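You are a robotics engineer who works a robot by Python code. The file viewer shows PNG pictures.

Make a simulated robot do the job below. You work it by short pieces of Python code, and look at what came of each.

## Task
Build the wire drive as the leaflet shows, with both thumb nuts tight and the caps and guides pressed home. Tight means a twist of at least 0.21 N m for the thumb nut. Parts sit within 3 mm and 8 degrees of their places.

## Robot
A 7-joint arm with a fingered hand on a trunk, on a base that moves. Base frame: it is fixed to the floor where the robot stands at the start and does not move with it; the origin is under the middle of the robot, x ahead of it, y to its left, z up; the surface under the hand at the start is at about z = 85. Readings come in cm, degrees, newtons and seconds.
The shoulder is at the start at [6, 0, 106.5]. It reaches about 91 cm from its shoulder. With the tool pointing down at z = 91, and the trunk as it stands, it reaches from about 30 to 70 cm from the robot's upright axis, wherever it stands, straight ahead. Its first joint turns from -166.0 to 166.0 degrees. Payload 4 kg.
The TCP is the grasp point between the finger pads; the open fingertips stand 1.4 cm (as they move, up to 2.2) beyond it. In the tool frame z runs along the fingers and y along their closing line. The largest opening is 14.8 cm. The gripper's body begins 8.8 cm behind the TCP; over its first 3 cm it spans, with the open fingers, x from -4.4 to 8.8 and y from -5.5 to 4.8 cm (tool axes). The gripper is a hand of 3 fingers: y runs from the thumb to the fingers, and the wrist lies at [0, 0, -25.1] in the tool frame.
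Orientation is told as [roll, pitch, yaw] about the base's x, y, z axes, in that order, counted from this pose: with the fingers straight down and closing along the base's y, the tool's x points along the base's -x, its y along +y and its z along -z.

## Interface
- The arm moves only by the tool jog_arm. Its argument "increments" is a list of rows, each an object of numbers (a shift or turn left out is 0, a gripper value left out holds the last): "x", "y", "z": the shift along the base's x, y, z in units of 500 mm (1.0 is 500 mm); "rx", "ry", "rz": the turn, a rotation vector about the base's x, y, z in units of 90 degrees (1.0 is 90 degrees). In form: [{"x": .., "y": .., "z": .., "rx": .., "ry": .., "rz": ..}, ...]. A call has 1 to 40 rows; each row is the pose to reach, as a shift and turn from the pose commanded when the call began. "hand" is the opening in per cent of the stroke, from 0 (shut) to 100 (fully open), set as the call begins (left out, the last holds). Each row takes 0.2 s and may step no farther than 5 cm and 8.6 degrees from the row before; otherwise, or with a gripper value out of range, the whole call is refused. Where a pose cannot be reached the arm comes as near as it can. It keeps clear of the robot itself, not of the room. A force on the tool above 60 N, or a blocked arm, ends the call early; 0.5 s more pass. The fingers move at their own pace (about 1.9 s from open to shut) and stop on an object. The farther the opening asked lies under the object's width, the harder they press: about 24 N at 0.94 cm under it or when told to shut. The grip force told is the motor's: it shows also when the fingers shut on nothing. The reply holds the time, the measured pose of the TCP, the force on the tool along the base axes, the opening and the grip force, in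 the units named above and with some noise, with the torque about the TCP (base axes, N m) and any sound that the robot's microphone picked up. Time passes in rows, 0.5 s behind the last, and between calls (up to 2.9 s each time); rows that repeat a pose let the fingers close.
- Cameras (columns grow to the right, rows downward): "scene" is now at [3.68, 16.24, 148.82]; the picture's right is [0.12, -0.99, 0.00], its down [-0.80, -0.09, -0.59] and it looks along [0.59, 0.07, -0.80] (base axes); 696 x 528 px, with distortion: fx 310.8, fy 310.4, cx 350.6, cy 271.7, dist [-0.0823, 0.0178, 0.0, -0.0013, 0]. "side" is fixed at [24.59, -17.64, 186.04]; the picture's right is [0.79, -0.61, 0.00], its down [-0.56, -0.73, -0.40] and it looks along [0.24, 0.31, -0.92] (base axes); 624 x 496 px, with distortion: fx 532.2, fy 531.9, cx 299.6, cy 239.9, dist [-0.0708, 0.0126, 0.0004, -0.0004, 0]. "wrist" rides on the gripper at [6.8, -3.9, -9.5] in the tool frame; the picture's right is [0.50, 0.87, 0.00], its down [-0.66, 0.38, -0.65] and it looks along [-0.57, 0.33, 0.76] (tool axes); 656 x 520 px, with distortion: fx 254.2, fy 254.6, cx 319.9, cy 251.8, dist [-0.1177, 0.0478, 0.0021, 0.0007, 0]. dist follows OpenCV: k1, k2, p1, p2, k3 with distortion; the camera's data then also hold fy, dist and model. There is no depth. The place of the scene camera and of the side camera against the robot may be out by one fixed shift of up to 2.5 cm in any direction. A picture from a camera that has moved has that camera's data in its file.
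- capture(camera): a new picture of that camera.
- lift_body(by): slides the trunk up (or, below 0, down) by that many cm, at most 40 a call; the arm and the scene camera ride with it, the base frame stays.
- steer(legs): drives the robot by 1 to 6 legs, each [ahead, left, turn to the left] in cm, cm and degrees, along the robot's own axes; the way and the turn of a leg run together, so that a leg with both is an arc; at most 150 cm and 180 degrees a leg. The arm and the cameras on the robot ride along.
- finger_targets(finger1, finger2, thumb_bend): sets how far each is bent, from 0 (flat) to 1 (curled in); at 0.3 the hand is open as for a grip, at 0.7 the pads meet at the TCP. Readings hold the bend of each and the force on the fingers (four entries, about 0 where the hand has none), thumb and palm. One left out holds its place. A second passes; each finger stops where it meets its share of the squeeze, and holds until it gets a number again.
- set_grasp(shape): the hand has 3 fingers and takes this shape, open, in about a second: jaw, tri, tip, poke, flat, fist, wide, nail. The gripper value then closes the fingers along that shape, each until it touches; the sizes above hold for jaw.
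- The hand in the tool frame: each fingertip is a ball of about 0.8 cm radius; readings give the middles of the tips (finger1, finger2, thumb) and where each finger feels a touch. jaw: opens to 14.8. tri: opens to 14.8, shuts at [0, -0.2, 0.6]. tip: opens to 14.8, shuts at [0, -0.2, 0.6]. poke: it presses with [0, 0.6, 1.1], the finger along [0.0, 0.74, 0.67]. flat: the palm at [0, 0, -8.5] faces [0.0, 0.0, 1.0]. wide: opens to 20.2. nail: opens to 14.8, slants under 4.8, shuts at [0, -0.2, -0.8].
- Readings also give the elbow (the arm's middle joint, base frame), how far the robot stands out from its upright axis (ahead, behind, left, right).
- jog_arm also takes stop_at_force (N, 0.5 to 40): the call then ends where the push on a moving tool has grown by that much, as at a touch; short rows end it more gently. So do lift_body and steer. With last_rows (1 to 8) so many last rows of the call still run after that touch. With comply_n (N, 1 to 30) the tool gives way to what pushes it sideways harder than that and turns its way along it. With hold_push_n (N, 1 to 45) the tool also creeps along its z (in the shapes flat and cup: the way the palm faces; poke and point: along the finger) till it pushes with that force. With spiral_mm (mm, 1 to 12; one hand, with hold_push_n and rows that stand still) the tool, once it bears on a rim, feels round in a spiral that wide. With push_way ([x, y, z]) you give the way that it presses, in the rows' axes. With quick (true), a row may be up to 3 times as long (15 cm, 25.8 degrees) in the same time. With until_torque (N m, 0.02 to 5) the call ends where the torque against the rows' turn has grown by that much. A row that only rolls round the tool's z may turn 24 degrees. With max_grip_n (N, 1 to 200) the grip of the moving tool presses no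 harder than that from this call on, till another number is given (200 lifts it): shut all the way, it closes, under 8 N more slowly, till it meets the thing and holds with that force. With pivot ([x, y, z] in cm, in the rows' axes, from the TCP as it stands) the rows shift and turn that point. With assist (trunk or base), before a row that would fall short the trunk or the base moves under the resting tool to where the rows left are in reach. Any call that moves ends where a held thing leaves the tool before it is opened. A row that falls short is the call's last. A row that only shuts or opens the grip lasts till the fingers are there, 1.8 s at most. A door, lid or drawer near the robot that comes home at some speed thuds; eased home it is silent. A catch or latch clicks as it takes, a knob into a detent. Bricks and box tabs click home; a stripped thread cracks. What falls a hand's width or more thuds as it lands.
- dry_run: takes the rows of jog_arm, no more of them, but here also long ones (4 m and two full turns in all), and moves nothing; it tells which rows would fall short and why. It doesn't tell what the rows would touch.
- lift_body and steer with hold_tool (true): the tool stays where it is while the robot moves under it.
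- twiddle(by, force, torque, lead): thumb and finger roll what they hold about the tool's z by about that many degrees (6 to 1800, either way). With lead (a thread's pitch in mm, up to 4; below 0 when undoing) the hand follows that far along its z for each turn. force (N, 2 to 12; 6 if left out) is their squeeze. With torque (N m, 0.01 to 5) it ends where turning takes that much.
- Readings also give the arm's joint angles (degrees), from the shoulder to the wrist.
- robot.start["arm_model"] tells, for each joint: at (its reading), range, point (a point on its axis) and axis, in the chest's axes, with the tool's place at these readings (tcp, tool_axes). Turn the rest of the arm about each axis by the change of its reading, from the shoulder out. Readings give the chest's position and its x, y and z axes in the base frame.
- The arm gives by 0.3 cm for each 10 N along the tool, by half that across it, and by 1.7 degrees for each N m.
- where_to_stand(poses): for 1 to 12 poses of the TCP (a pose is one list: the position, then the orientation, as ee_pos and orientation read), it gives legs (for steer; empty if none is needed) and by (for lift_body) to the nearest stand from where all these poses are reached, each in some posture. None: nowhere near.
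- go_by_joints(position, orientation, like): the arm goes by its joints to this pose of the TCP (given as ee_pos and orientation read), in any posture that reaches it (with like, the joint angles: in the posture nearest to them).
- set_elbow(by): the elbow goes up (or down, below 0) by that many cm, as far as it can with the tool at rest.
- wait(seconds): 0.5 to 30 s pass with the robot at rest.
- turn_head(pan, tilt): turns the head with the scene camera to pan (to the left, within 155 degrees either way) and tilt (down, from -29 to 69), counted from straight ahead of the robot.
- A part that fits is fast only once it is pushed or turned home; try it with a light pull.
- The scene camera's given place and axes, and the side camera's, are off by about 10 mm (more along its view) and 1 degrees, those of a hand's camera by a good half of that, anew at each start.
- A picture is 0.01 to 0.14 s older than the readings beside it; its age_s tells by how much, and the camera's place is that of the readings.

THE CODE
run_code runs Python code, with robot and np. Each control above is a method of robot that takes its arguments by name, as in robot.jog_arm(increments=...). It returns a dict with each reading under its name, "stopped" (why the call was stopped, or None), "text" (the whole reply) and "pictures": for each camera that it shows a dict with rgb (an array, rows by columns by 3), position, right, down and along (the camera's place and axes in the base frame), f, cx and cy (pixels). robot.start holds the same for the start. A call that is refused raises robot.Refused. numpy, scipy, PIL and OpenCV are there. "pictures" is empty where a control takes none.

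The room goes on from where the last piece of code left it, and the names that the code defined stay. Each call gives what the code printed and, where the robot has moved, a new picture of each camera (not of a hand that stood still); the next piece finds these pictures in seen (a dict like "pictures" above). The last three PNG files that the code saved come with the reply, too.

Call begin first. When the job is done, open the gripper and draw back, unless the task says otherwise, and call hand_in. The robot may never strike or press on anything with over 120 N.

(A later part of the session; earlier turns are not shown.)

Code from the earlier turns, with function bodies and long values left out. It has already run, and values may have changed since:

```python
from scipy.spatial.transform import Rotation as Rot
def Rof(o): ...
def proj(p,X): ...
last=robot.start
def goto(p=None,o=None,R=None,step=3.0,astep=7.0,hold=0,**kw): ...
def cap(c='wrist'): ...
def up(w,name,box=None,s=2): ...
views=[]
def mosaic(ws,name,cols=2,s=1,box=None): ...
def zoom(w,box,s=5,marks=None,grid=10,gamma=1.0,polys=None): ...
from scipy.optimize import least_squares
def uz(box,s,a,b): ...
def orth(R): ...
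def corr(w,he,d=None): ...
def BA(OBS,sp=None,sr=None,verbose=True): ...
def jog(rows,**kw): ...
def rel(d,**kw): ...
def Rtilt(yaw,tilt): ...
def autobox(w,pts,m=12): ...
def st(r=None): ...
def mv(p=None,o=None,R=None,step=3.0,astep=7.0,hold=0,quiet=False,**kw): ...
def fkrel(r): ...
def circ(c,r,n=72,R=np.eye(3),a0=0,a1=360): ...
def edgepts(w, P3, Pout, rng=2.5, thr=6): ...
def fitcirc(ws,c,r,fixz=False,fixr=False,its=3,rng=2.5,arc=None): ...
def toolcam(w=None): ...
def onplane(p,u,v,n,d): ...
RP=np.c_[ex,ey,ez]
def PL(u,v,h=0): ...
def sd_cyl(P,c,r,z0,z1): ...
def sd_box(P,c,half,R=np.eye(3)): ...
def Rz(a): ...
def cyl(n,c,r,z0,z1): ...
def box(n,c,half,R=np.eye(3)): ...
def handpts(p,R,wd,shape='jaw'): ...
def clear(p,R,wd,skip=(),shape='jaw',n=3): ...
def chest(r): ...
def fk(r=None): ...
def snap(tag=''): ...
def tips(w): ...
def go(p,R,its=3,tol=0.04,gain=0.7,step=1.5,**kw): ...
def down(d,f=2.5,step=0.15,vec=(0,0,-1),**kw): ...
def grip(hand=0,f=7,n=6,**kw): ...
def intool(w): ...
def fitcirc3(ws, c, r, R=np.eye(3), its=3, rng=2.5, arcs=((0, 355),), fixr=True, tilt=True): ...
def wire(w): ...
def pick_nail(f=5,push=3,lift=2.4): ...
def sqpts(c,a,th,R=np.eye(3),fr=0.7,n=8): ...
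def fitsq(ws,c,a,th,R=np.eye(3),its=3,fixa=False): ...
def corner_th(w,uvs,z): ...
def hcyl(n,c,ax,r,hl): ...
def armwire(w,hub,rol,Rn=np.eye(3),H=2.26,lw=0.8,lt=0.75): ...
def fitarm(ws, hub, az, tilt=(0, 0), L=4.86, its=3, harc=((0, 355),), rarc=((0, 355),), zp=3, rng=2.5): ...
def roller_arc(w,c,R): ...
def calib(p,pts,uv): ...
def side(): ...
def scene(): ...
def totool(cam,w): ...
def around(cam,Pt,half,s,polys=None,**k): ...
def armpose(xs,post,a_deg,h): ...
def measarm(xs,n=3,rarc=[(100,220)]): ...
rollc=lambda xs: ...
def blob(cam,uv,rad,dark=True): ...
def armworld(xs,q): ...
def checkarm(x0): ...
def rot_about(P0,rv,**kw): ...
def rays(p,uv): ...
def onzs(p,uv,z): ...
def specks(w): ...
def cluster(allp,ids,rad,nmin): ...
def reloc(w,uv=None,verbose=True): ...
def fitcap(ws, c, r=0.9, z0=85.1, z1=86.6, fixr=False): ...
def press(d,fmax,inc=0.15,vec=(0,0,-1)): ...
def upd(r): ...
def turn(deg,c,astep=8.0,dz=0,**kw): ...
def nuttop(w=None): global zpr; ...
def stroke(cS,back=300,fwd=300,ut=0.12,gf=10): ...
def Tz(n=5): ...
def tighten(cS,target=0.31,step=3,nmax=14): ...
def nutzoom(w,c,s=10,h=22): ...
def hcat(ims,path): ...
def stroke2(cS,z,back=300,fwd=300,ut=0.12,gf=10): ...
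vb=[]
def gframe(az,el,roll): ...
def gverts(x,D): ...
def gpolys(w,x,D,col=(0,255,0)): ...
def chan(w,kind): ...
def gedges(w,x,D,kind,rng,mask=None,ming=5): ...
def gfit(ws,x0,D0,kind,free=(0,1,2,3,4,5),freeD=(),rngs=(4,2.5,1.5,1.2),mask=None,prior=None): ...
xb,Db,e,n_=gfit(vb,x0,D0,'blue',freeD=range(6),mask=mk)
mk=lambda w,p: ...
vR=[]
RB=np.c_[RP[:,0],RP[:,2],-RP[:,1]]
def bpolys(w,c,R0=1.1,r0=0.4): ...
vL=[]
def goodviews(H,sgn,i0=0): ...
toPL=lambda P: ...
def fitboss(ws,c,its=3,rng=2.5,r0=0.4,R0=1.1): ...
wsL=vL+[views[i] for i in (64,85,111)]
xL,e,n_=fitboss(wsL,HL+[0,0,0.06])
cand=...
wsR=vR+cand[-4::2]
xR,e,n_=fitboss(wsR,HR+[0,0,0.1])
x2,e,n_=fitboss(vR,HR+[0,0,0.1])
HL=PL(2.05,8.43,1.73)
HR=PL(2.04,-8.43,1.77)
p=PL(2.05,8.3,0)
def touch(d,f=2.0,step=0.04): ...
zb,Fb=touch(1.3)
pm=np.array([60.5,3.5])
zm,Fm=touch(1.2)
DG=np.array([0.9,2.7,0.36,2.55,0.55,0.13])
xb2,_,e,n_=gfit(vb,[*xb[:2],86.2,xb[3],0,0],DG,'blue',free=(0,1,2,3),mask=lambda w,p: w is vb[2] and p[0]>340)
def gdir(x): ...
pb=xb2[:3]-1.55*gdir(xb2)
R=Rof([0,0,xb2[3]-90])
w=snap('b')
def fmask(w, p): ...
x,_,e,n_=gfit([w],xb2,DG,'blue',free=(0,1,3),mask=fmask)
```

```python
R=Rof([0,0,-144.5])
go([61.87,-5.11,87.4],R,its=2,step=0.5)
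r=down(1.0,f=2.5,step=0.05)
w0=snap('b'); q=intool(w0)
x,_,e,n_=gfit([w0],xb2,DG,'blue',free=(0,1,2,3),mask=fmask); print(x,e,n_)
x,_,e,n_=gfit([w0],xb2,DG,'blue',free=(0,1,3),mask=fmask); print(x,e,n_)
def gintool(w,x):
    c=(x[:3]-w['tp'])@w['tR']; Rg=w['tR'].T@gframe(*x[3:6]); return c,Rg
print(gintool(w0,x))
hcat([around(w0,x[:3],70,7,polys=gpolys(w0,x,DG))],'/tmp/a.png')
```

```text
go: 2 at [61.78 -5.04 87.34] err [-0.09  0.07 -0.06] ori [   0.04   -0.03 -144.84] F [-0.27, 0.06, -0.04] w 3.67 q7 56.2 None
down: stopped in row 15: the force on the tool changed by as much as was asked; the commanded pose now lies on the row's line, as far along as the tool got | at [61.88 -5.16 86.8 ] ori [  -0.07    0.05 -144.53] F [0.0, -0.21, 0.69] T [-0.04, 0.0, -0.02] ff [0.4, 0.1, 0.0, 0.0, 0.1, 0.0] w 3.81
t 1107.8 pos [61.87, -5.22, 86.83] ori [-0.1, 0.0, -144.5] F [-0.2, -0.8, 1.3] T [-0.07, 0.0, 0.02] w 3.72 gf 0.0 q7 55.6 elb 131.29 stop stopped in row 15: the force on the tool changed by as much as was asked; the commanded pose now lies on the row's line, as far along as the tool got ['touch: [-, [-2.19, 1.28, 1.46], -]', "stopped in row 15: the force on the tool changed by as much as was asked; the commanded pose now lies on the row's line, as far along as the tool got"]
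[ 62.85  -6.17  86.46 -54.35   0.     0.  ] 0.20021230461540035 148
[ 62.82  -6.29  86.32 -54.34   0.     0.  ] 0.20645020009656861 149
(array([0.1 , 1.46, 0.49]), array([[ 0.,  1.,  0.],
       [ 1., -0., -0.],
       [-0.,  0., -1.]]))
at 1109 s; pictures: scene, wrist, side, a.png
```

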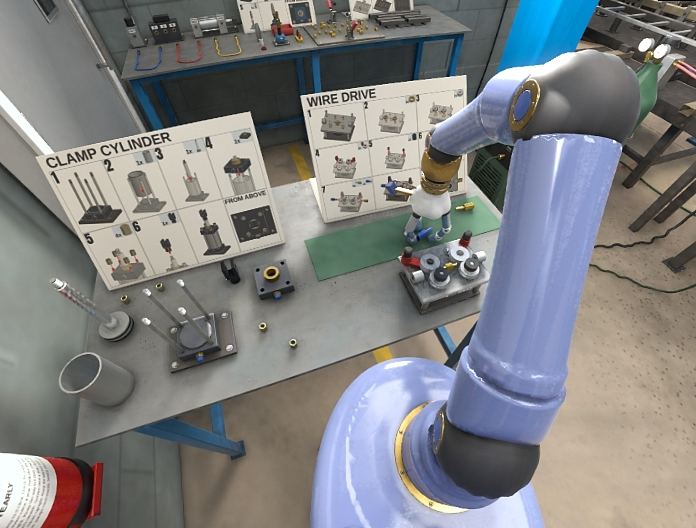

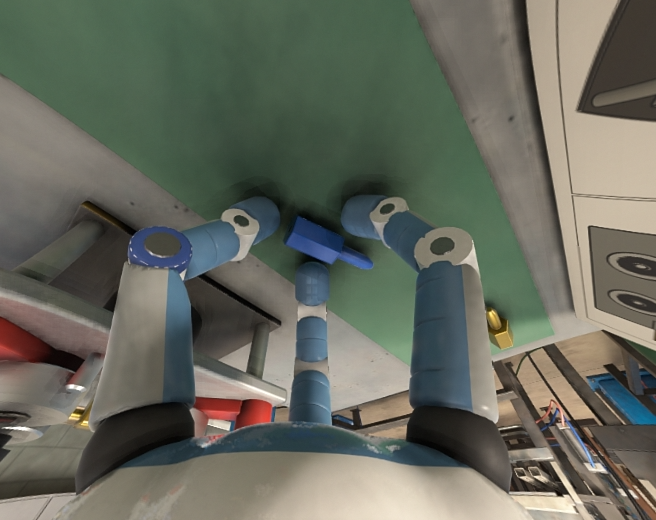

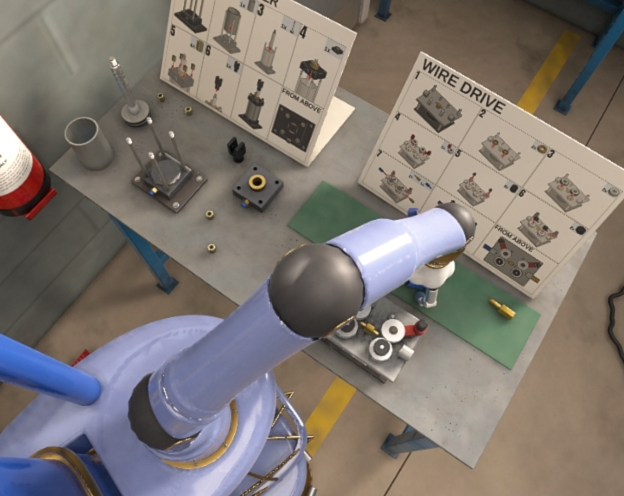

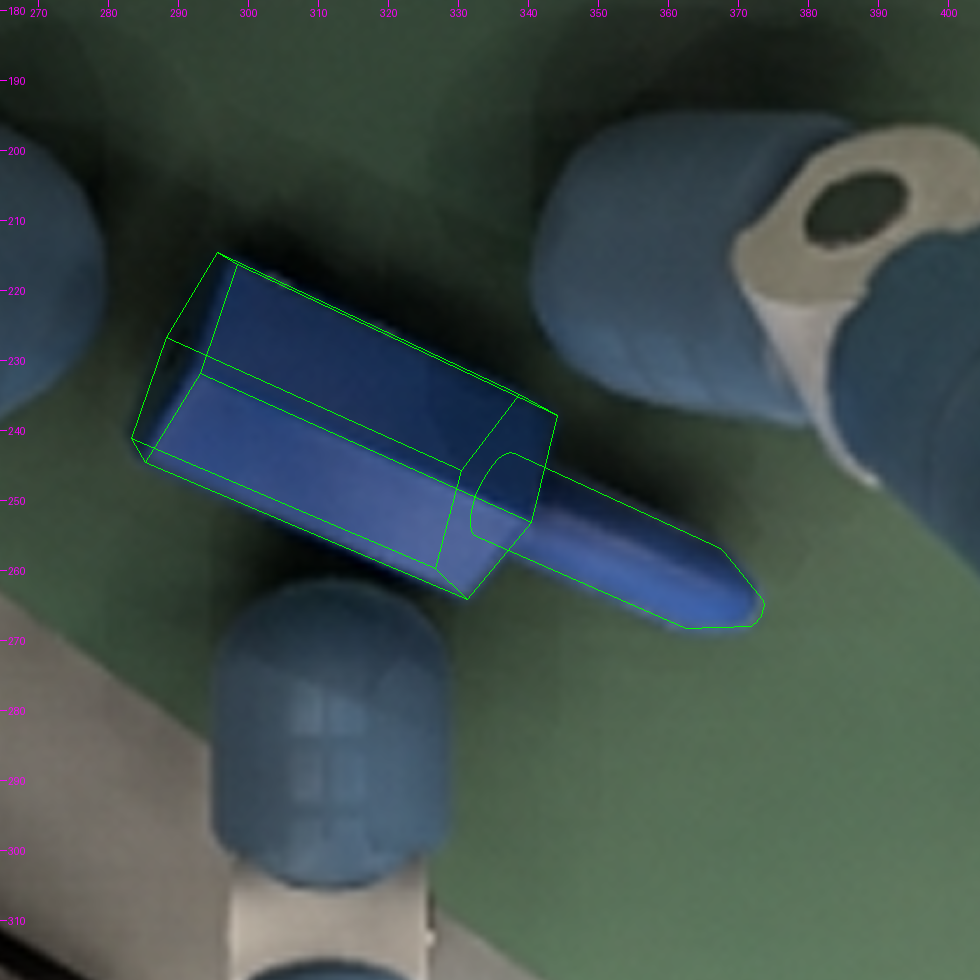

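```python
rel([0,0,0.05],quiet=True)
grip(0,6,n=9)
w1=snap('b')
def gshow(w,x0,kind,free=(0,1,2,3,4,5),prior=None,half=70,s=7):
    x,_,e,n_=gfit([w],x0,DG,kind,free=free,mask=fmask,prior=prior,rngs=(3,2,1.5,1.2)); c,Rg=gintool(w,x)
    print('x',x,'e',round(e,2),n_,'| in tool c',c,'dir',np.round(Rg[:,0],3).tolist(),'up',np.round(Rg[:,2],3).tolist())
    return x,around(w,x[:3],half,s,polys=gpolys(w,x,DG),gamma=0.7)
x1,I=gshow(w1,x,'blue',free=(0,1,3,4,5)); I.save('/tmp/a.png')
print(last['text'])
```

```text
t 1111.9 pos [61.87, -5.13, 86.84] ori [-0.1, 0.1, -144.5] F [0.5, 0.5, 0.3] T [-0.02, 0.01, 0.01] w 2.09 gf 6.0 q7 55.7 elb 131.41 stop None ['mean force: [-0.17, -0.14, 0.69]', 'touch: [[0.84, 0.77, 0.73], [-0.87, 0.82, 0.73], [0.02, -1.25, 0.41]]']
ff [4.3, 4.6, 0.0, 0.1, 4.3, 0.0] tips [[1.51, 0.84, 0.56], [-1.47, 0.8, 0.6], [-0.08, -1.89, 0.43]] bend [0.65, 0.65, 0.64]
x [ 62.83  -6.36  86.32 -53.84   0.32   1.5 ] e 0.27 101 | in tool c [0.14 1.47 0.48] dir [0.014, 1.0, -0.007] up [-0.025, -0.006, -1.0]
time: 1112.4
ee_pos: [61.87, -5.13, 86.84]
orientation: [-0.1, 0.1, -144.5]
ft_force: [0.1, 0.6, 0.7]
mean force: [-0.27, 0.12, 0.21]
wrist_torque: [-0.01, -0.02, -0.02]
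grip_width: 2.09
grip_force: 6.2
shape: jaw
bend: [0.65, 0.65, 0.64]
finger forces: [4.3, 4.6, 0.1, 0.0, 4.4, 0.0]
fingertips: [[1.51, 0.84, 0.56], [-1.47, 0.8, 0.6], [-0.08, -1.89, 0.43]]
touch: [[0.89, 0.83, 0.75], [-0.79, 0.71, 0.69], [-0.03, -1.35, 0.47]]
joint angles: [15.4, 35.0, 12.2, 98.8, -9.4, 47.2, 55.7]
elbow: [35.66, -5.41, 131.41]
trunk travel left (down, up): [-49.2, 9.8]
robot x, y, heading: [8.21, 0.12, -0.2]
stands out: [59.9, 32.3, 32.9, 26.1]
chest position: [8.0, 0.01, 105.68]
chest axes: [[1.0, 0.0, -0.0001], [0.0, 1.0, 0.0], [0.0001, 0.0, 1.0]]
head pan, tilt: [-3.1, 54.9]
at 1112 s; pictures: scene, wrist, side, a.png
```

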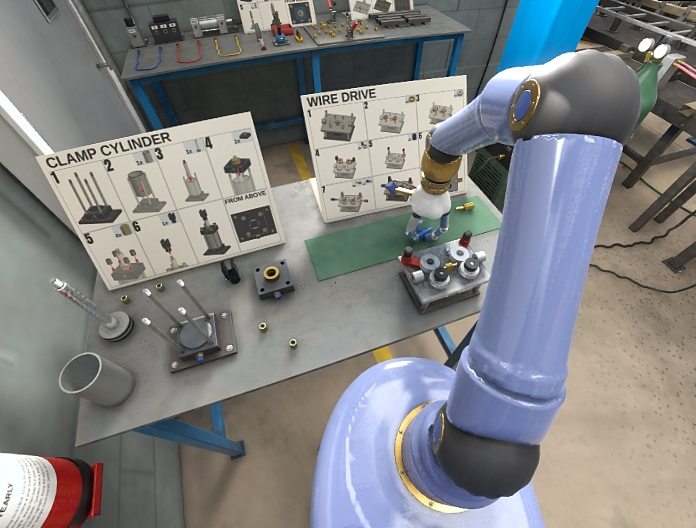

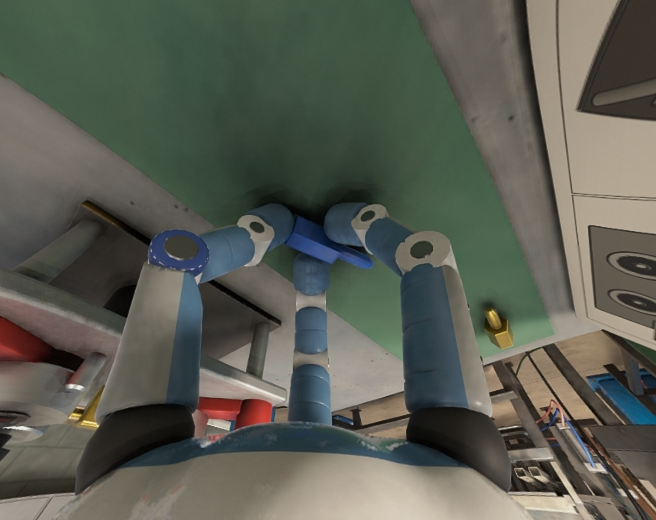

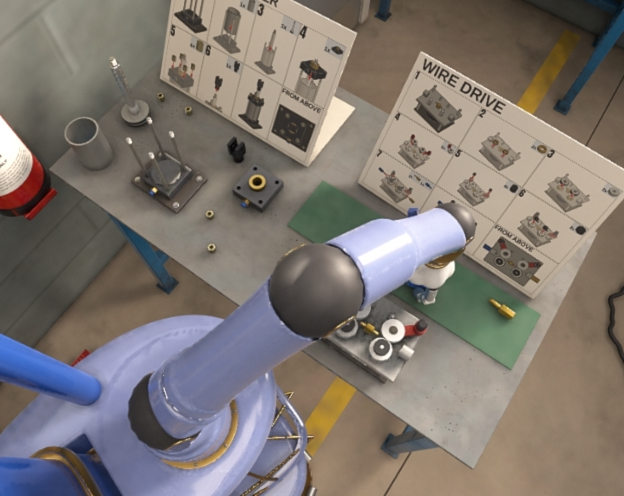

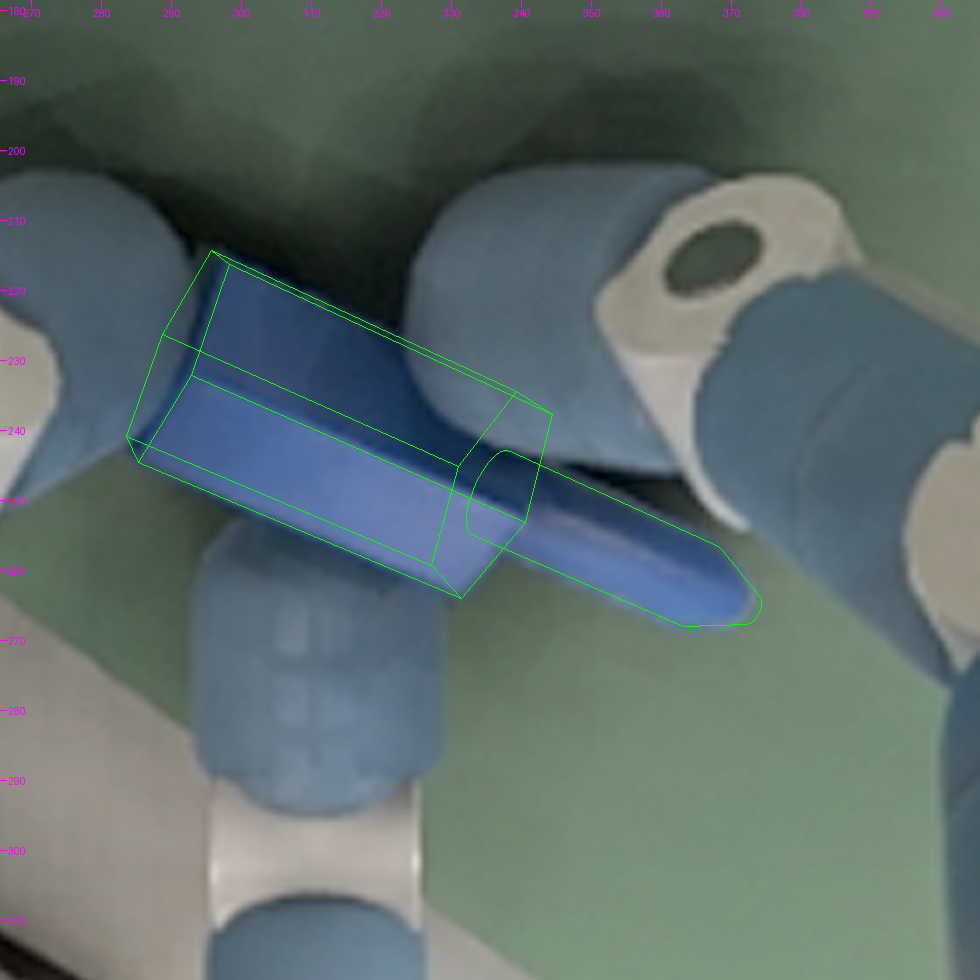

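```python
def tcam(w):
    q=dict(w); q['position']=(w['position']-w['tp'])@w['tR']
    for k in ('right','down','along'): q[k]=w[k]@w['tR']
    F=np.diag([-1.,1,-1])
    for k in ('position','right','down','along'): q[k]=F@q[k]
    q['tp']=np.zeros(3); q['tR']=F; q.pop('_fm',None); return q   # hand frame with z up
XH=np.array([0,1.55,-0.72,90,0,0.])
def inhand(w,kind,x0=None,free=(0,1,3,4,5),s=6):
    q=tcam(w); x,_,e,n_=gfit([q],XH if x0 is None else x0,DG,kind,free=free,mask=fmask,rngs=(3,2,1.5,1.2),prior=[0,0,0,0.02,0.02,0.02])
    tip=x[:3]+DG[3]*gdir(x)
    print('inhand',x,'e',round(e,2),n_,'tip',tip,'px',proj(q,tip),'ff',w['r']['finger forces'],w['r'].get('touch'))
    return x,zoom(q,(270,195,390,290),s,polys=gpolys(q,x,DG),gamma=0.7)
ims=[inhand(w1,'blue',s=3.6)[1]]
rel([0,0,0.6],step=0.2,quiet=True)
w2=snap('b'); ims.append(inhand(w2,'blue',s=3.6)[1])
upd(robot.wait(seconds=8)); w3=snap('b'); ims.append(inhand(w3,'blue',s=3.6)[1])
hcat(ims,'/tmp/a.png'); print(w1['tp'],w2['tp'])
```

```text
inhand [ 0.04  1.62 -0.72 92.2   2.6   5.45] e 0.2 102 tip [-0.06  4.16 -0.6 ] px [373.43 266.07] ff [4.3, 4.6, 0.1, 0.0, 4.4, 0.0] [[0.89, 0.83, 0.75], [-0.79, 0.71, 0.69], [-0.03, -1.35, 0.47]]
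inhand [ 0.    1.61 -0.72 91.35  0.85  4.19] e 0.16 105 tip [-0.06  4.15 -0.68] px [373.07 265.17] ff [4.1, 4.5, 0.0, 0.1, 4.1, 0.0] [[0.84, 0.74, 0.73], [-0.92, 0.83, 0.85], [0.02, -1.32, 0.62]]
inhand [ 0.01  1.6  -0.72 91.55  0.97  4.9 ] e 0.27 107 tip [-0.06  4.15 -0.68] px [373.05 265.2 ] ff [4.3, 4.6, 0.0, 0.1, 4.3, 0.1] [[0.84, 0.78, 0.82], [-0.82, 0.82, 0.78], [-0.07, -1.31, 0.59]]
[61.87 -5.24 86.8 ] [61.86 -5.18 87.48]
at 1122 s; pictures: scene, wrist, side, a.png
```

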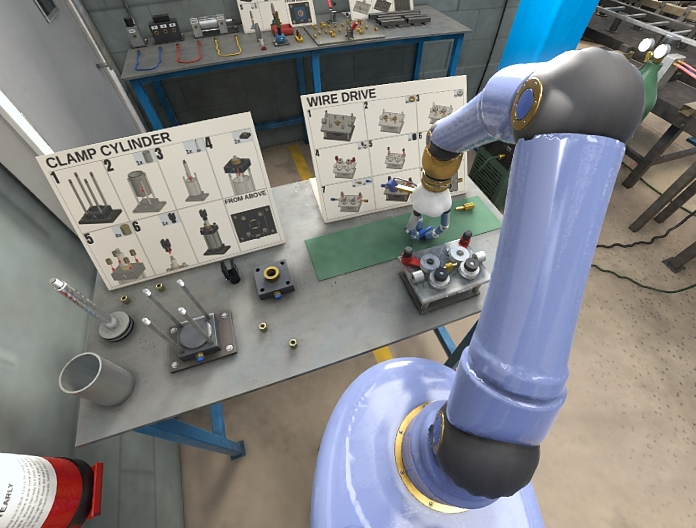

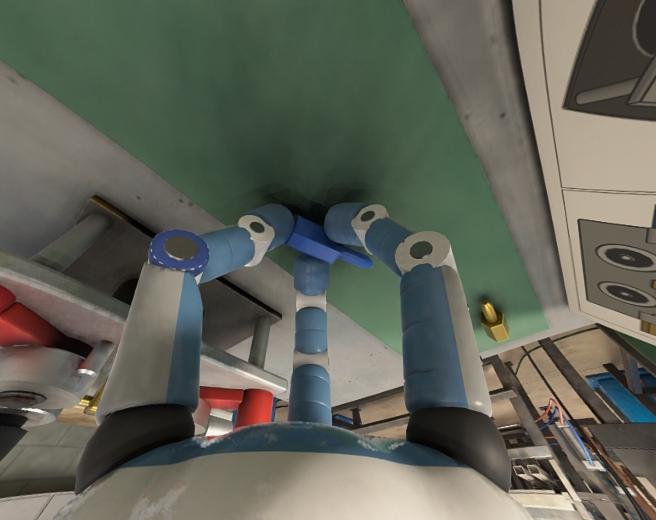

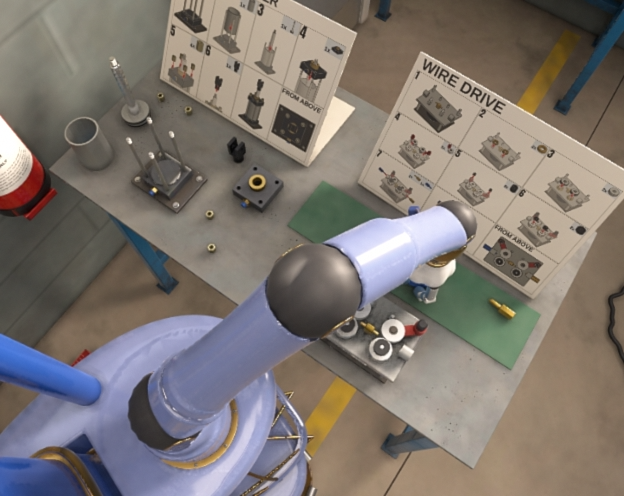

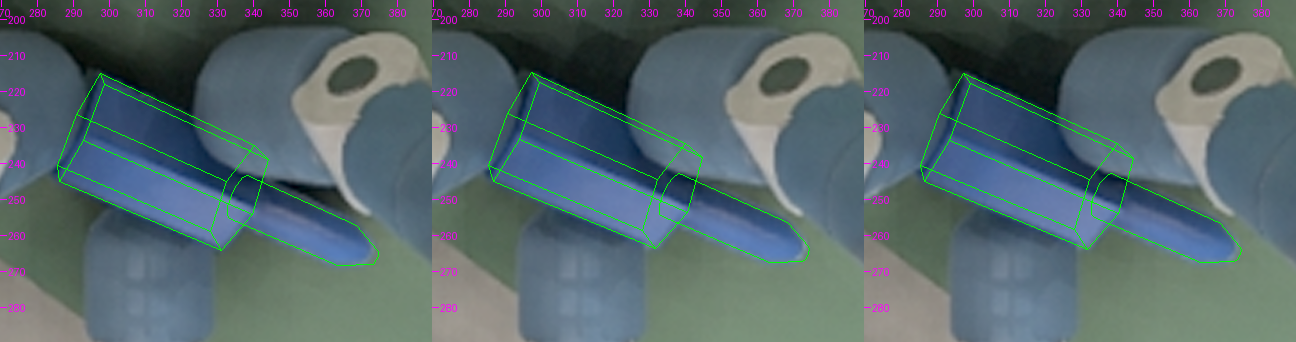

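```python
RL=Rof([0,0,-163.35])
def TP(u,v,z): p=PL(u,v,0); p[2]=z; return p
for v in (13.6,12.6,11.6,11.0,10.6,10.3,10.03): print(v,round(12.58-v,2),clear(TP(2.05,v,93.52),RL,2.1),clear(TP(2.05,v,93.52),RL,3.2,n=1))
mv([61.8,-4.5,99],step=1.2,quiet=True)
mv([54,7,99.5],R=RL,step=1.5,quiet=True)
mv(TP(2.05,14.2,98),step=1.5,quiet=True)
go(TP(2.05,13.6,93.52),RL,its=3,step=0.8)
w=snap('b'); xh,I=inhand(w,'blue',s=4)
def ghand(w,xh):
    F=np.diag([-1.,1,-1]); c=w['tp']+w['tR']@F@xh[:3]; Rg=w['tR']@F@gframe(*xh[3:6]); e=Rot.from_matrix(Rg).as_euler('ZYX',degrees=True); return np.array([*c,e[0],-e[1],e[2]])
def insview(w,H,xh,sgn,half=60,s=8):
    x=ghand(w,xh); ax=np.array([H+sgn*RP[:,1]*t for t in np.linspace(0,7,15)]); tip=x[:3]+DG[3]*gdir(x)
    print('tip in plate',toPL(tip),'shoulder',toPL(x[:3]),'hole',toPL(H))
    return around(w,H+sgn*RP[:,1]*1.8,half,s,polys=[(p,(255,255,0)) for p in bpolys(w,H,1.09,.42)]+[(proj(w,ax),(255,0,0))]+gpolys(w,x,DG)[-1:],gamma=0.8)
hcat([insview(w,HL,xh,1)],'/tmp/a.png')
```

```text
13.6 -1.02 [(2.29, 'capL'), (3.17, 'bossL'), (3.27, 'ped')] [(2.09, 'capL')]
12.6 -0.02 [(1.42, 'capL'), (2.28, 'bossL'), (2.42, 'ped')] [(1.19, 'capL')]
11.6 0.98 [(0.62, 'capL'), (1.39, 'bossL'), (1.64, 'postL')] [(0.35, 'capL')]
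11.0 1.58 [(0.21, 'capL'), (0.87, 'bossL'), (1.23, 'postL')] [(-0.09, 'capL')]
10.6 1.98 [(-0.04, 'capL'), (0.52, 'bossL'), (0.99, 'postL')] [(-0.35, 'capL')]
10.3 2.28 [(-0.19, 'capL'), (0.27, 'bossL'), (0.84, 'postL')] [(-0.52, 'capL')]
10.03 2.55 [(-0.3, 'capL'), (0.04, 'bossL'), (0.72, 'postL')] [(-0.63, 'capL')]
go: 3 at [43.47  5.92 93.43] err [ 0.01  0.08 -0.09] ori [  -0.01   -0.13 -163.53] F [0.02, -0.05, -0.06] w 2.03 q7 85.8 None
inhand [-0.09  1.59 -0.72 89.65 -5.58 -0.35] e 0.21 97 tip [-0.08  4.13 -0.97] px [372.24 261.52] ff [3.9, 4.1, 0.0, 0.1, 3.5, 0.0] [[0.94, 0.8, 0.84], [-0.9, 0.82, 0.8], [0.09, -1.08, 0.62]]
tip in plate [2.14 9.55 1.34] shoulder [ 2.17 12.08  1.59] hole [2.05 8.43 1.73]
at 1135 s; pictures: scene, wrist, side, a.png
```

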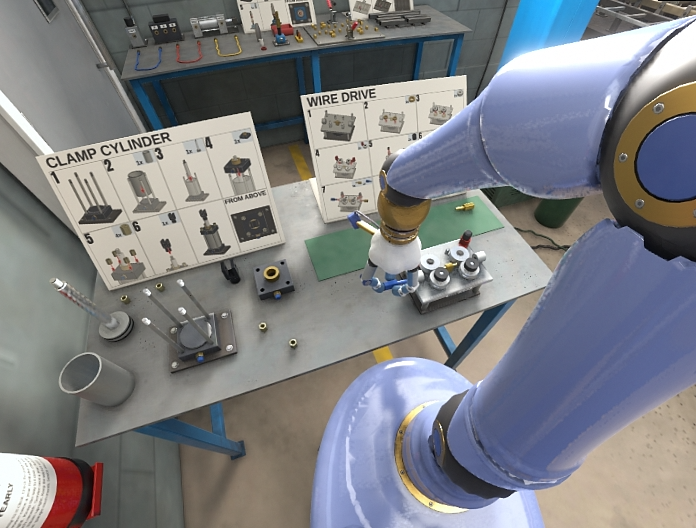

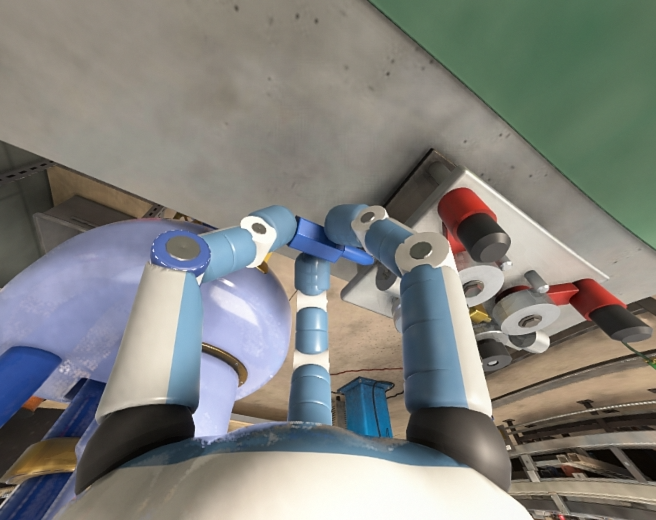

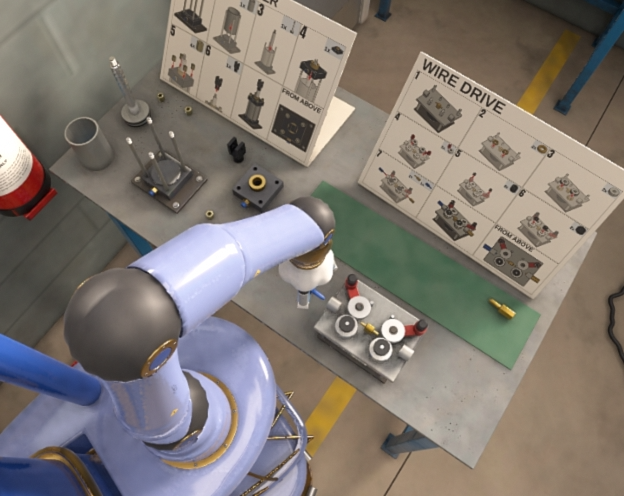

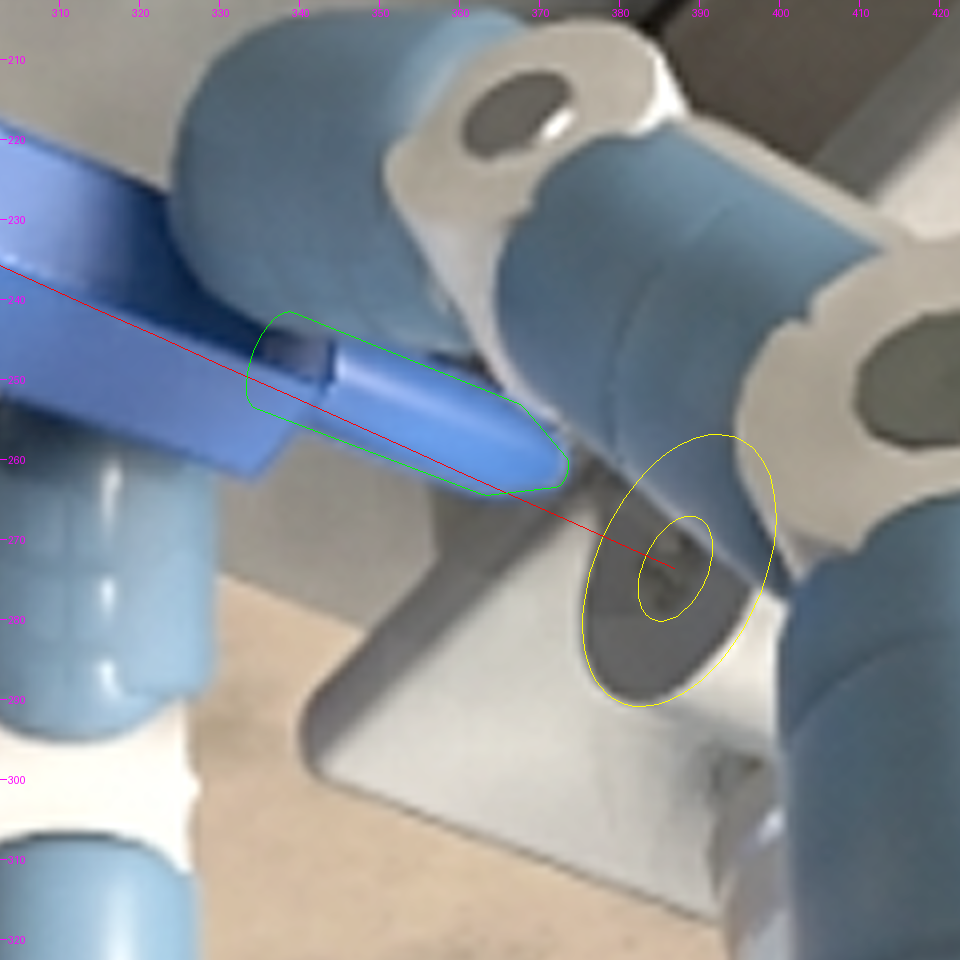

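```python
w4=w
w5=snap('b'); x5,_=inhand(w5,'blue')
T=[upd(robot.wait(seconds=0.5)) for i in range(3)]
print(np.mean([r['touch'] for r in T],0),last['fingertips'],last['bend'],w3['r']['fingertips'])
qa=tcam(w3); x3,_=inhand(w3,'blue')
hcat([zoom(tcam(a),(275,205,385,280),6,polys=gpolys(qa,x3,DG) if k else None,gamma=0.7) for k in (1,) for a in (w3,w5)],'/tmp/a.png')
hcat([zoom(tcam(a),(275,205,385,280),6,gamma=0.7) for a in (w3,w5)],'/tmp/b.png')
sc=scene(); sd=side(); xg=ghand(w5,x3)
hcat([around(sc,xg[:3],22,14,polys=gpolys(sc,xg,DG)[-1:]),around(sd,xg[:3],22,14,polys=gpolys(sd,xg,DG)[-1:])],'/tmp/c.png')
```

```text
inhand [-0.09  1.6  -0.72 89.45 -5.8  -0.07] e 0.2 95 tip [-0.07  4.13 -0.98] px [372.12 261.51] ff [3.9, 4.0, 0.1, 0.1, 3.6, 0.0] [[0.89, 0.8, 0.85], [-0.9, 0.77, 0.87], [0.02, -1.08, 0.56]]
[[ 0.88  0.8   0.81]
 [-0.89  0.8   0.81]
 [ 0.03 -1.11  0.59]] [[1.4, 0.86, 0.59], [-1.54, 0.93, 0.6], [0.11, -1.76, 0.5]] [0.65, 0.65, 0.64] [[1.51, 0.84, 0.56], [-1.47, 0.8, 0.6], [0.0, -1.8, 0.46]]
inhand [ 0.01  1.6  -0.72 91.55  0.97  4.9 ] e 0.27 107 tip [-0.06  4.15 -0.68] px [373.05 265.2 ] ff [4.3, 4.6, 0.0, 0.1, 4.3, 0.1] [[0.84, 0.78, 0.82], [-0.82, 0.82, 0.78], [-0.07, -1.31, 0.59]]
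at 1137 s; pictures: scene, wrist, side, a.png, b.png, c.png
```

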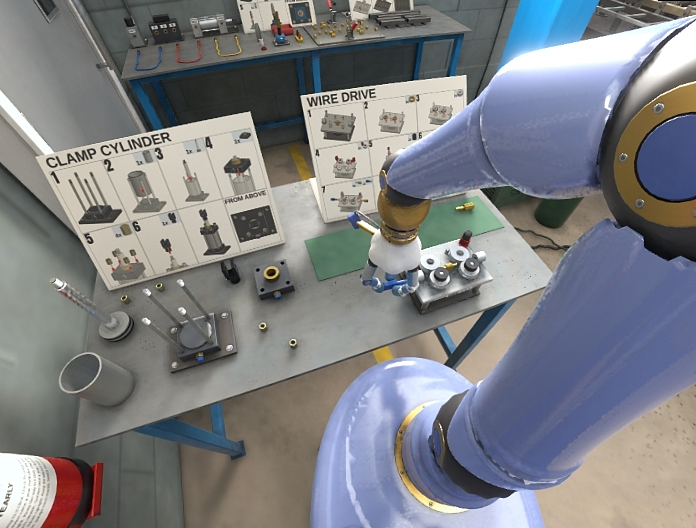

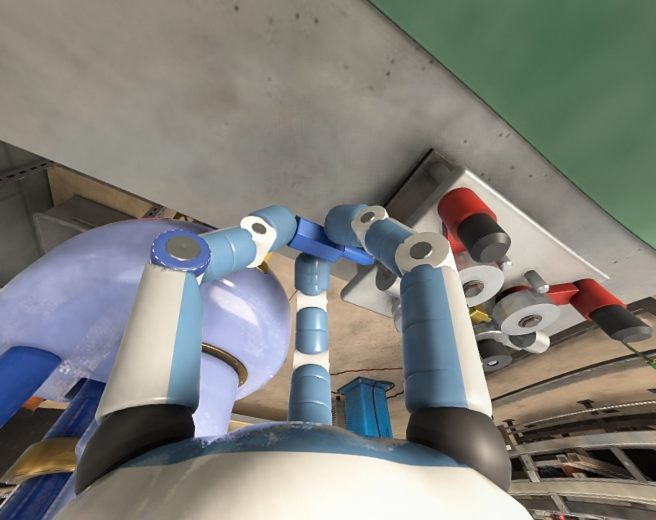

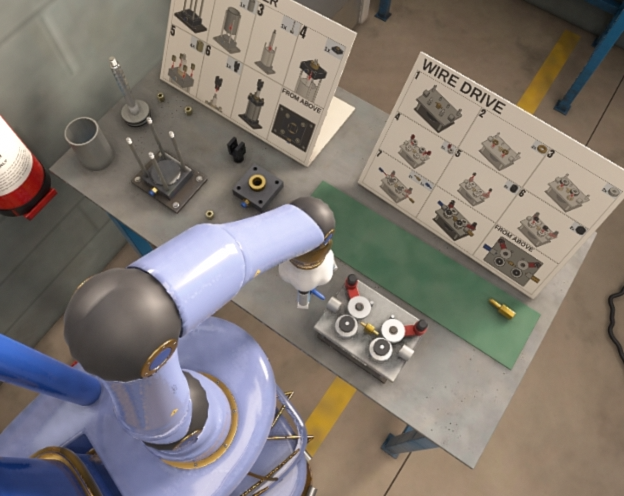

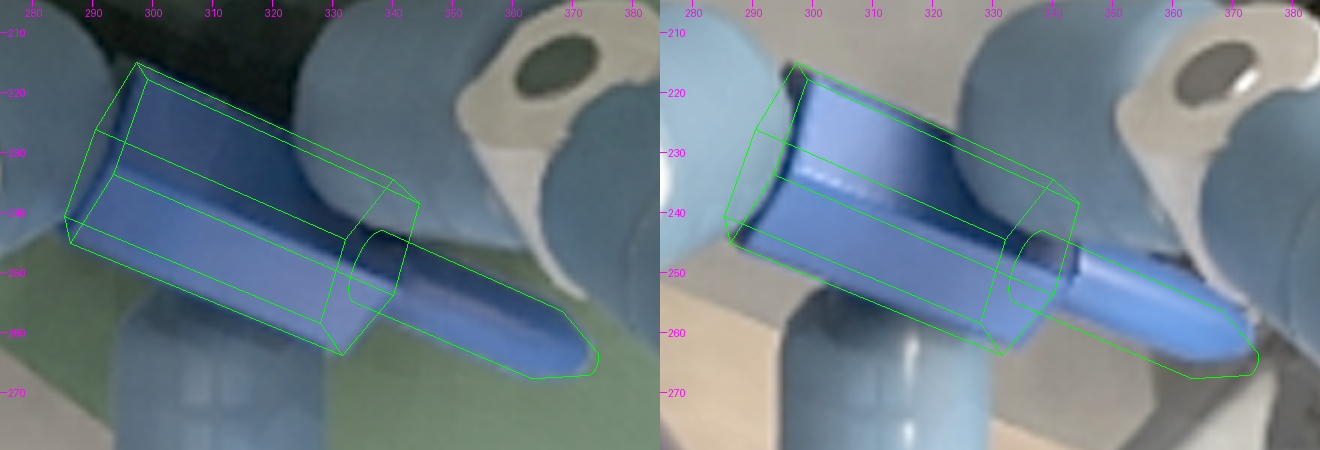

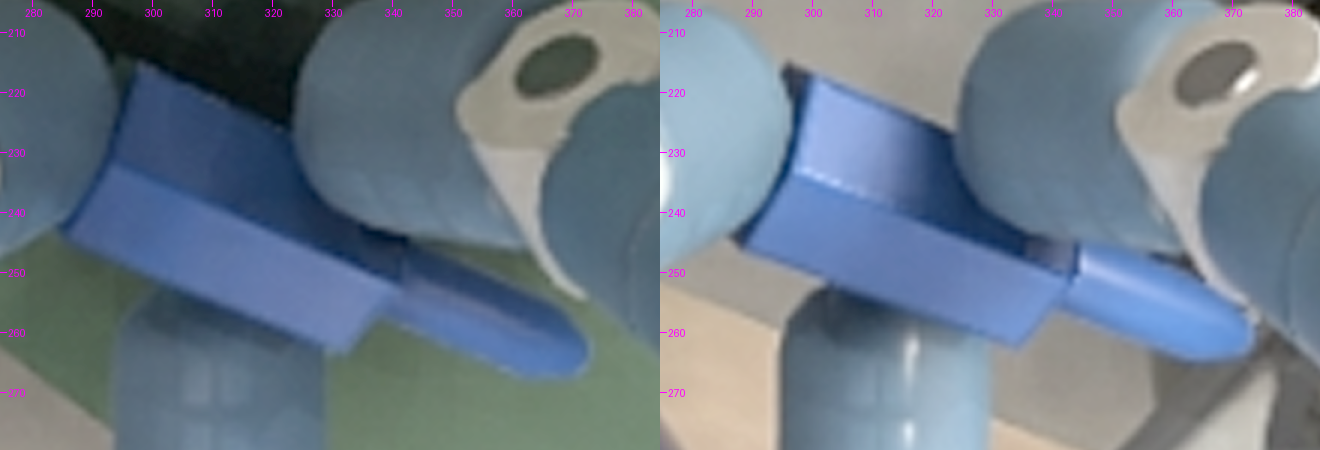

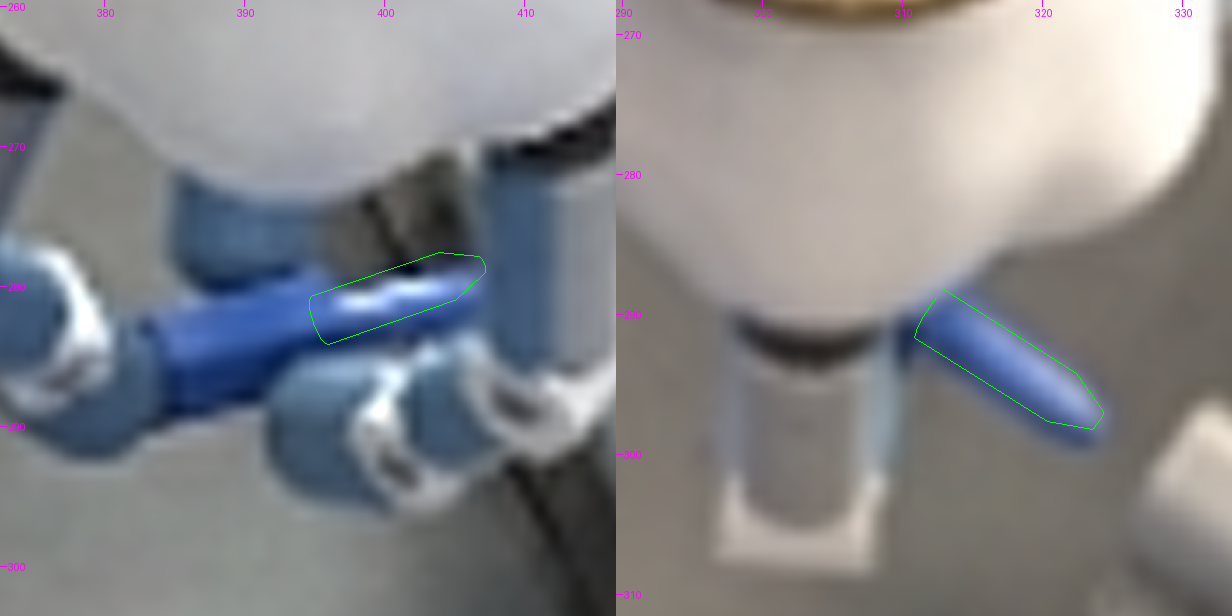

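```python
F_=np.diag([-1.,1,-1])
RLp=Rot.from_rotvec(-RP[:,0]*5.5,degrees=True).as_matrix()@RL
tiph=np.array([-0.03,4.13,-1.05])
def tcp_for(tip,R,tiph): return np.array(tip)-R@F_@tiph
tg=tcp_for(TP(2.05,9.05,92.81),RLp,tiph); print(tg,toPL(tg))
for d in (0.6,1.6,2.1,2.6,3.15): print(round(d-0.62,2),clear(tg-RP[:,1]*d,RLp,2.05),clear(tg-RP[:,1]*d,RLp,3.0,n=1))
go(tg,RLp,its=3,step=0.3,gain=0.6)
w=snap('b'); xh,I=inhand(w,'blue',x0=[-0.09,1.6,-0.72,89.5,-5.8,0])
xt=np.array([0,1.59,-0.80,90,-5.6,0.])
xg=ghand(w,xt); print(xg,toPL(xg[:3]+2.55*gdir(xg)))
sc=scene(); sd=side()
hcat([insview(w,HL,xh,1,half=45,s=10)],'/tmp/a.png')
hcat([around(c,HL+RP[:,1],22,14,polys=gpolys(c,xg,DG)[-1:]+[(p,(255,255,0)) for p in bpolys(c,HL,1.09,.42)]) for c in (sc,sd)],'/tmp/c.png')
```

```text
[43.53  5.51 93.46] [ 2.02 13.26  2.34]
-0.02 [(1.78, 'capL'), (2.36, 'bossL'), (2.46, 'ped')] [(1.56, 'capL')]
0.98 [(0.95, 'capL'), (1.44, 'bossL'), (1.69, 'ped')] [(0.7, 'capL')]
1.48 [(0.56, 'capL'), (0.98, 'bossL'), (1.39, 'ped')] [(0.3, 'capL')]
1.98 [(0.22, 'capL'), (0.53, 'bossL'), (1.16, 'ped')] [(-0.06, 'capL')]
2.53 [(-0.08, 'capL'), (0.05, 'bossL'), (0.92, 'postL')] [(-0.37, 'capL')]
go: 3 at [43.51  5.48 93.4 ] err [-0.02 -0.03 -0.06] ori [   5.83    0.17 -163.64] F [0.26, 0.02, 0.02] w 2.1 q7 96.0 None
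inhand [-0.06  1.59 -0.72 89.27 -5.35  1.23] e 0.27 105 tip [-0.02  4.13 -0.96] px [371.65 262.16] ff [4.3, 4.3, 0.0, 0.0, 3.2, 0.1] [[0.96, 0.84, 0.76], [-0.89, 0.74, 0.81], [0.02, -0.99, 0.6]]
[ 43.98   3.88  92.77 -73.64   0.23   0.17] [1.98 9.03 1.66]
tip in plate [2.   9.04 1.75] shoulder [ 2.05 11.59  1.73] hole [2.05 8.43 1.73]
at 1142 s; pictures: scene, wrist, side, a.png, c.png
```

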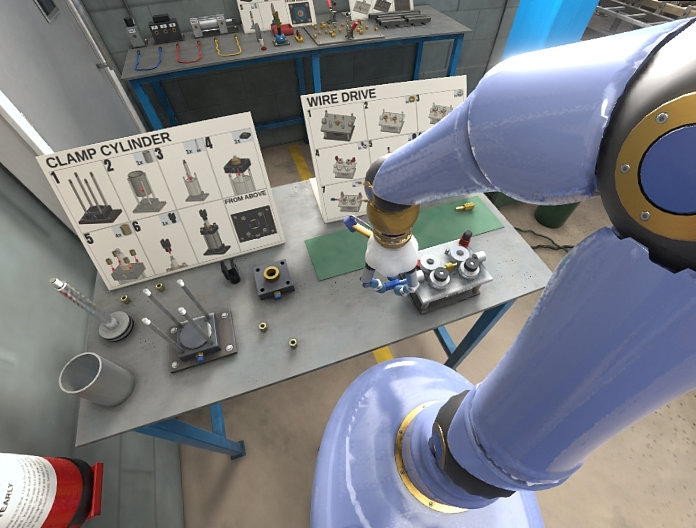

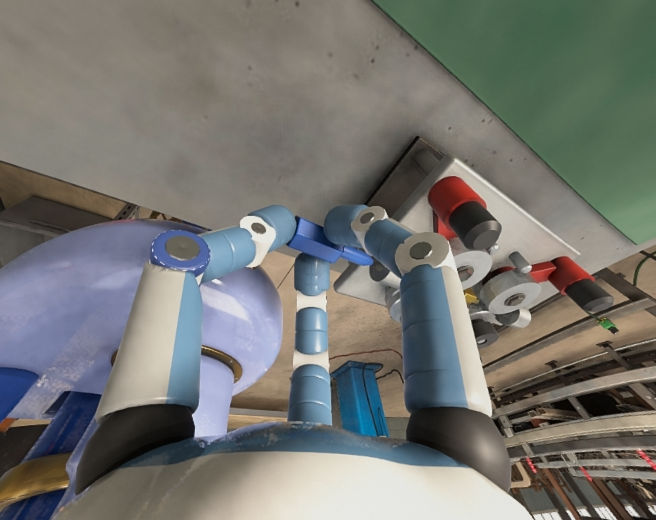

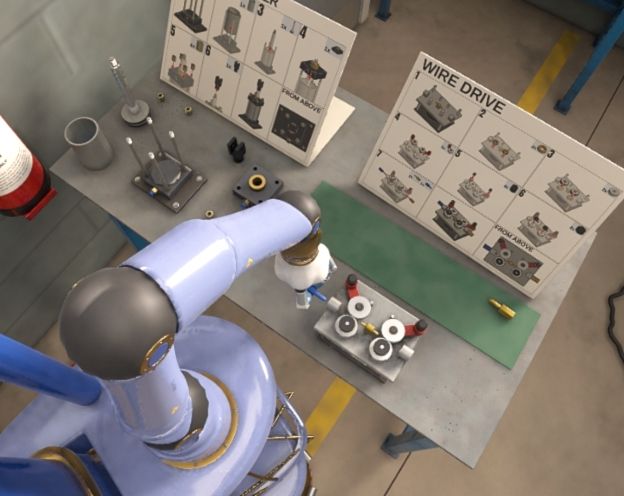

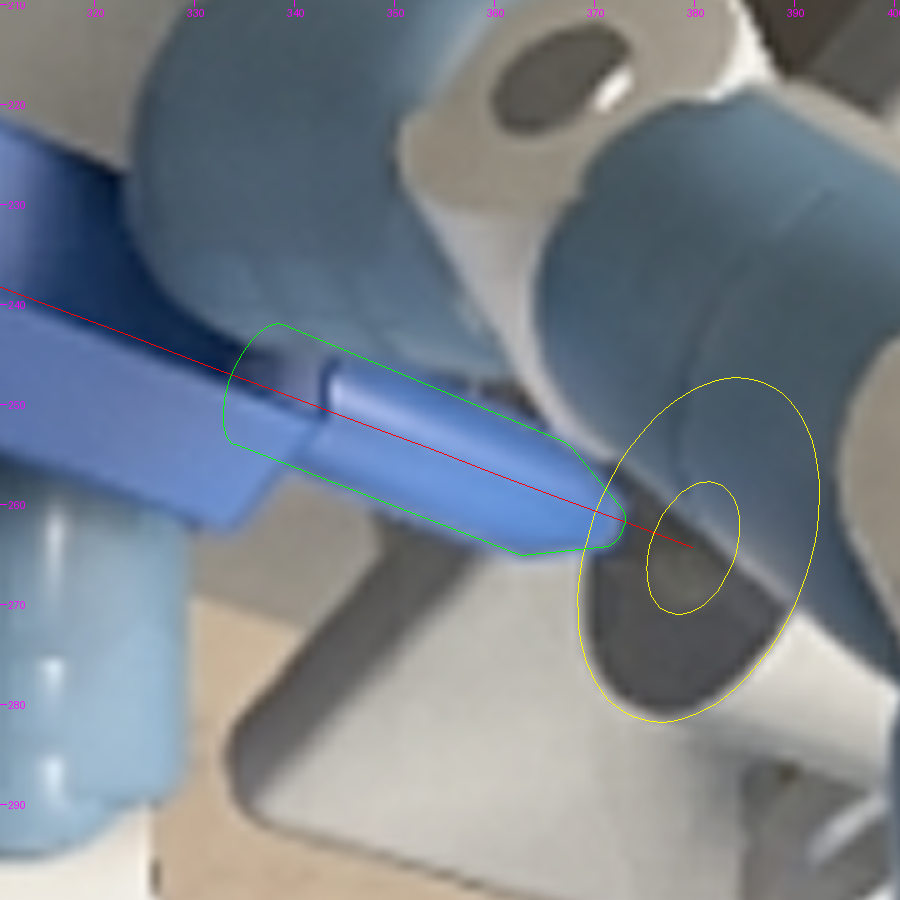

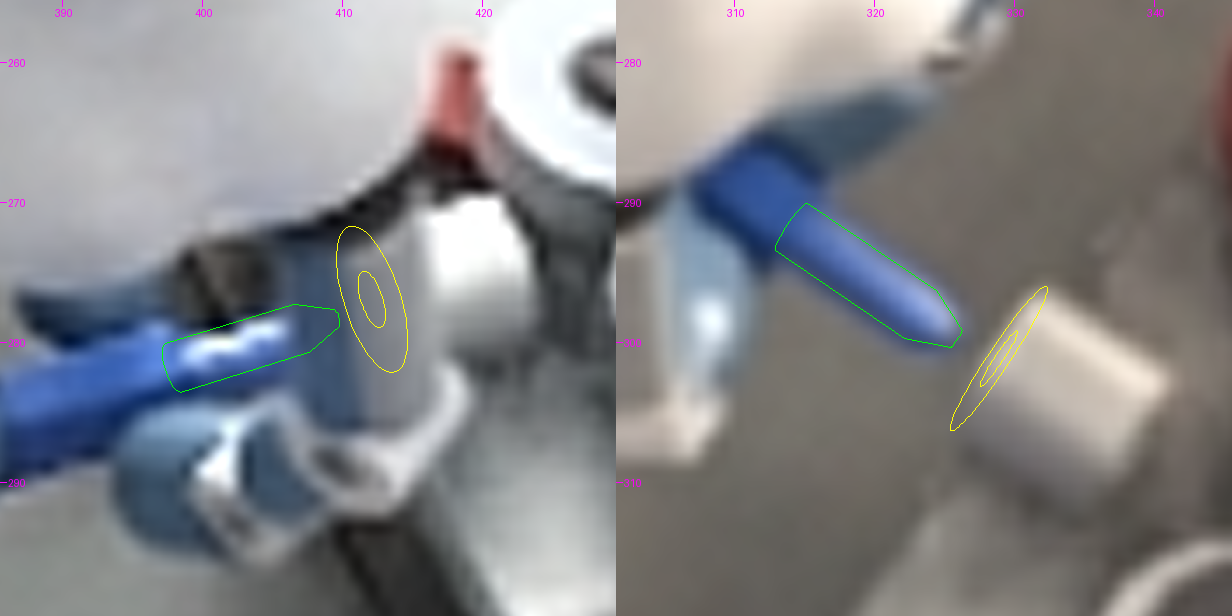

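```python
rel(RP[:,0]*0.06,quiet=True,hold=1)
r=down(2.1,f=2.5,step=0.07,vec=-RP[:,1])
w=snap('b'); xh,I=inhand(w,'blue',x0=[-0.09,1.6,-0.72,89.5,-5.8,0])
sc=scene(); sd=side(); xg=ghand(w,xh)
hcat([insview(w,HL,xh,1,half=45,s=10)],'/tmp/a.png')
hcat([around(c,HL+RP[:,1],22,14) for c in (sc,sd)],'/tmp/c.png'); print(toPL(w['tp']),last['mean force'])
```

```text
down: None | at [44.16  3.54 93.47] ori [   5.87    0.25 -163.53] F [-0.17, -0.28, 0.23] T [0.01, -0.01, -0.03] ff [4.4, 4.5, 0.1, 0.0, 3.4, 0.1] w 2.1
t 1148.6 pos [44.08, 3.59, 93.36] ori [5.8, 0.2, -163.6] F [1.4, -0.6, -0.4] T [0.01, -0.02, 0.04] w 2.09 gf 6.0 q7 91.9 elb 139.04 stop None ['touch: [[0.93, 0.77, 0.85], [-0.86, 0.81, 0.87], [0.11, -1.15, 0.61]]']
inhand [-0.12  1.51 -0.72 86.8  -9.95 -2.4 ] e 0.2 57 tip [ 0.02  4.02 -1.16] px [369.21 259.72] ff [4.5, 4.4, 0.0, 0.1, 3.2, 0.0] [[0.92, 0.79, 0.78], [-0.89, 0.81, 0.85], [0.02, -1.2, 0.46]]
tip in plate [2.02 7.08 1.61] shoulder [2.17 9.62 1.79] hole [2.05 8.43 1.73]
[ 2.06 11.2   2.35] [0.04, 0.21, 0.59]
at 1150 s; pictures: scene, wrist, side, a.png, c.png
```

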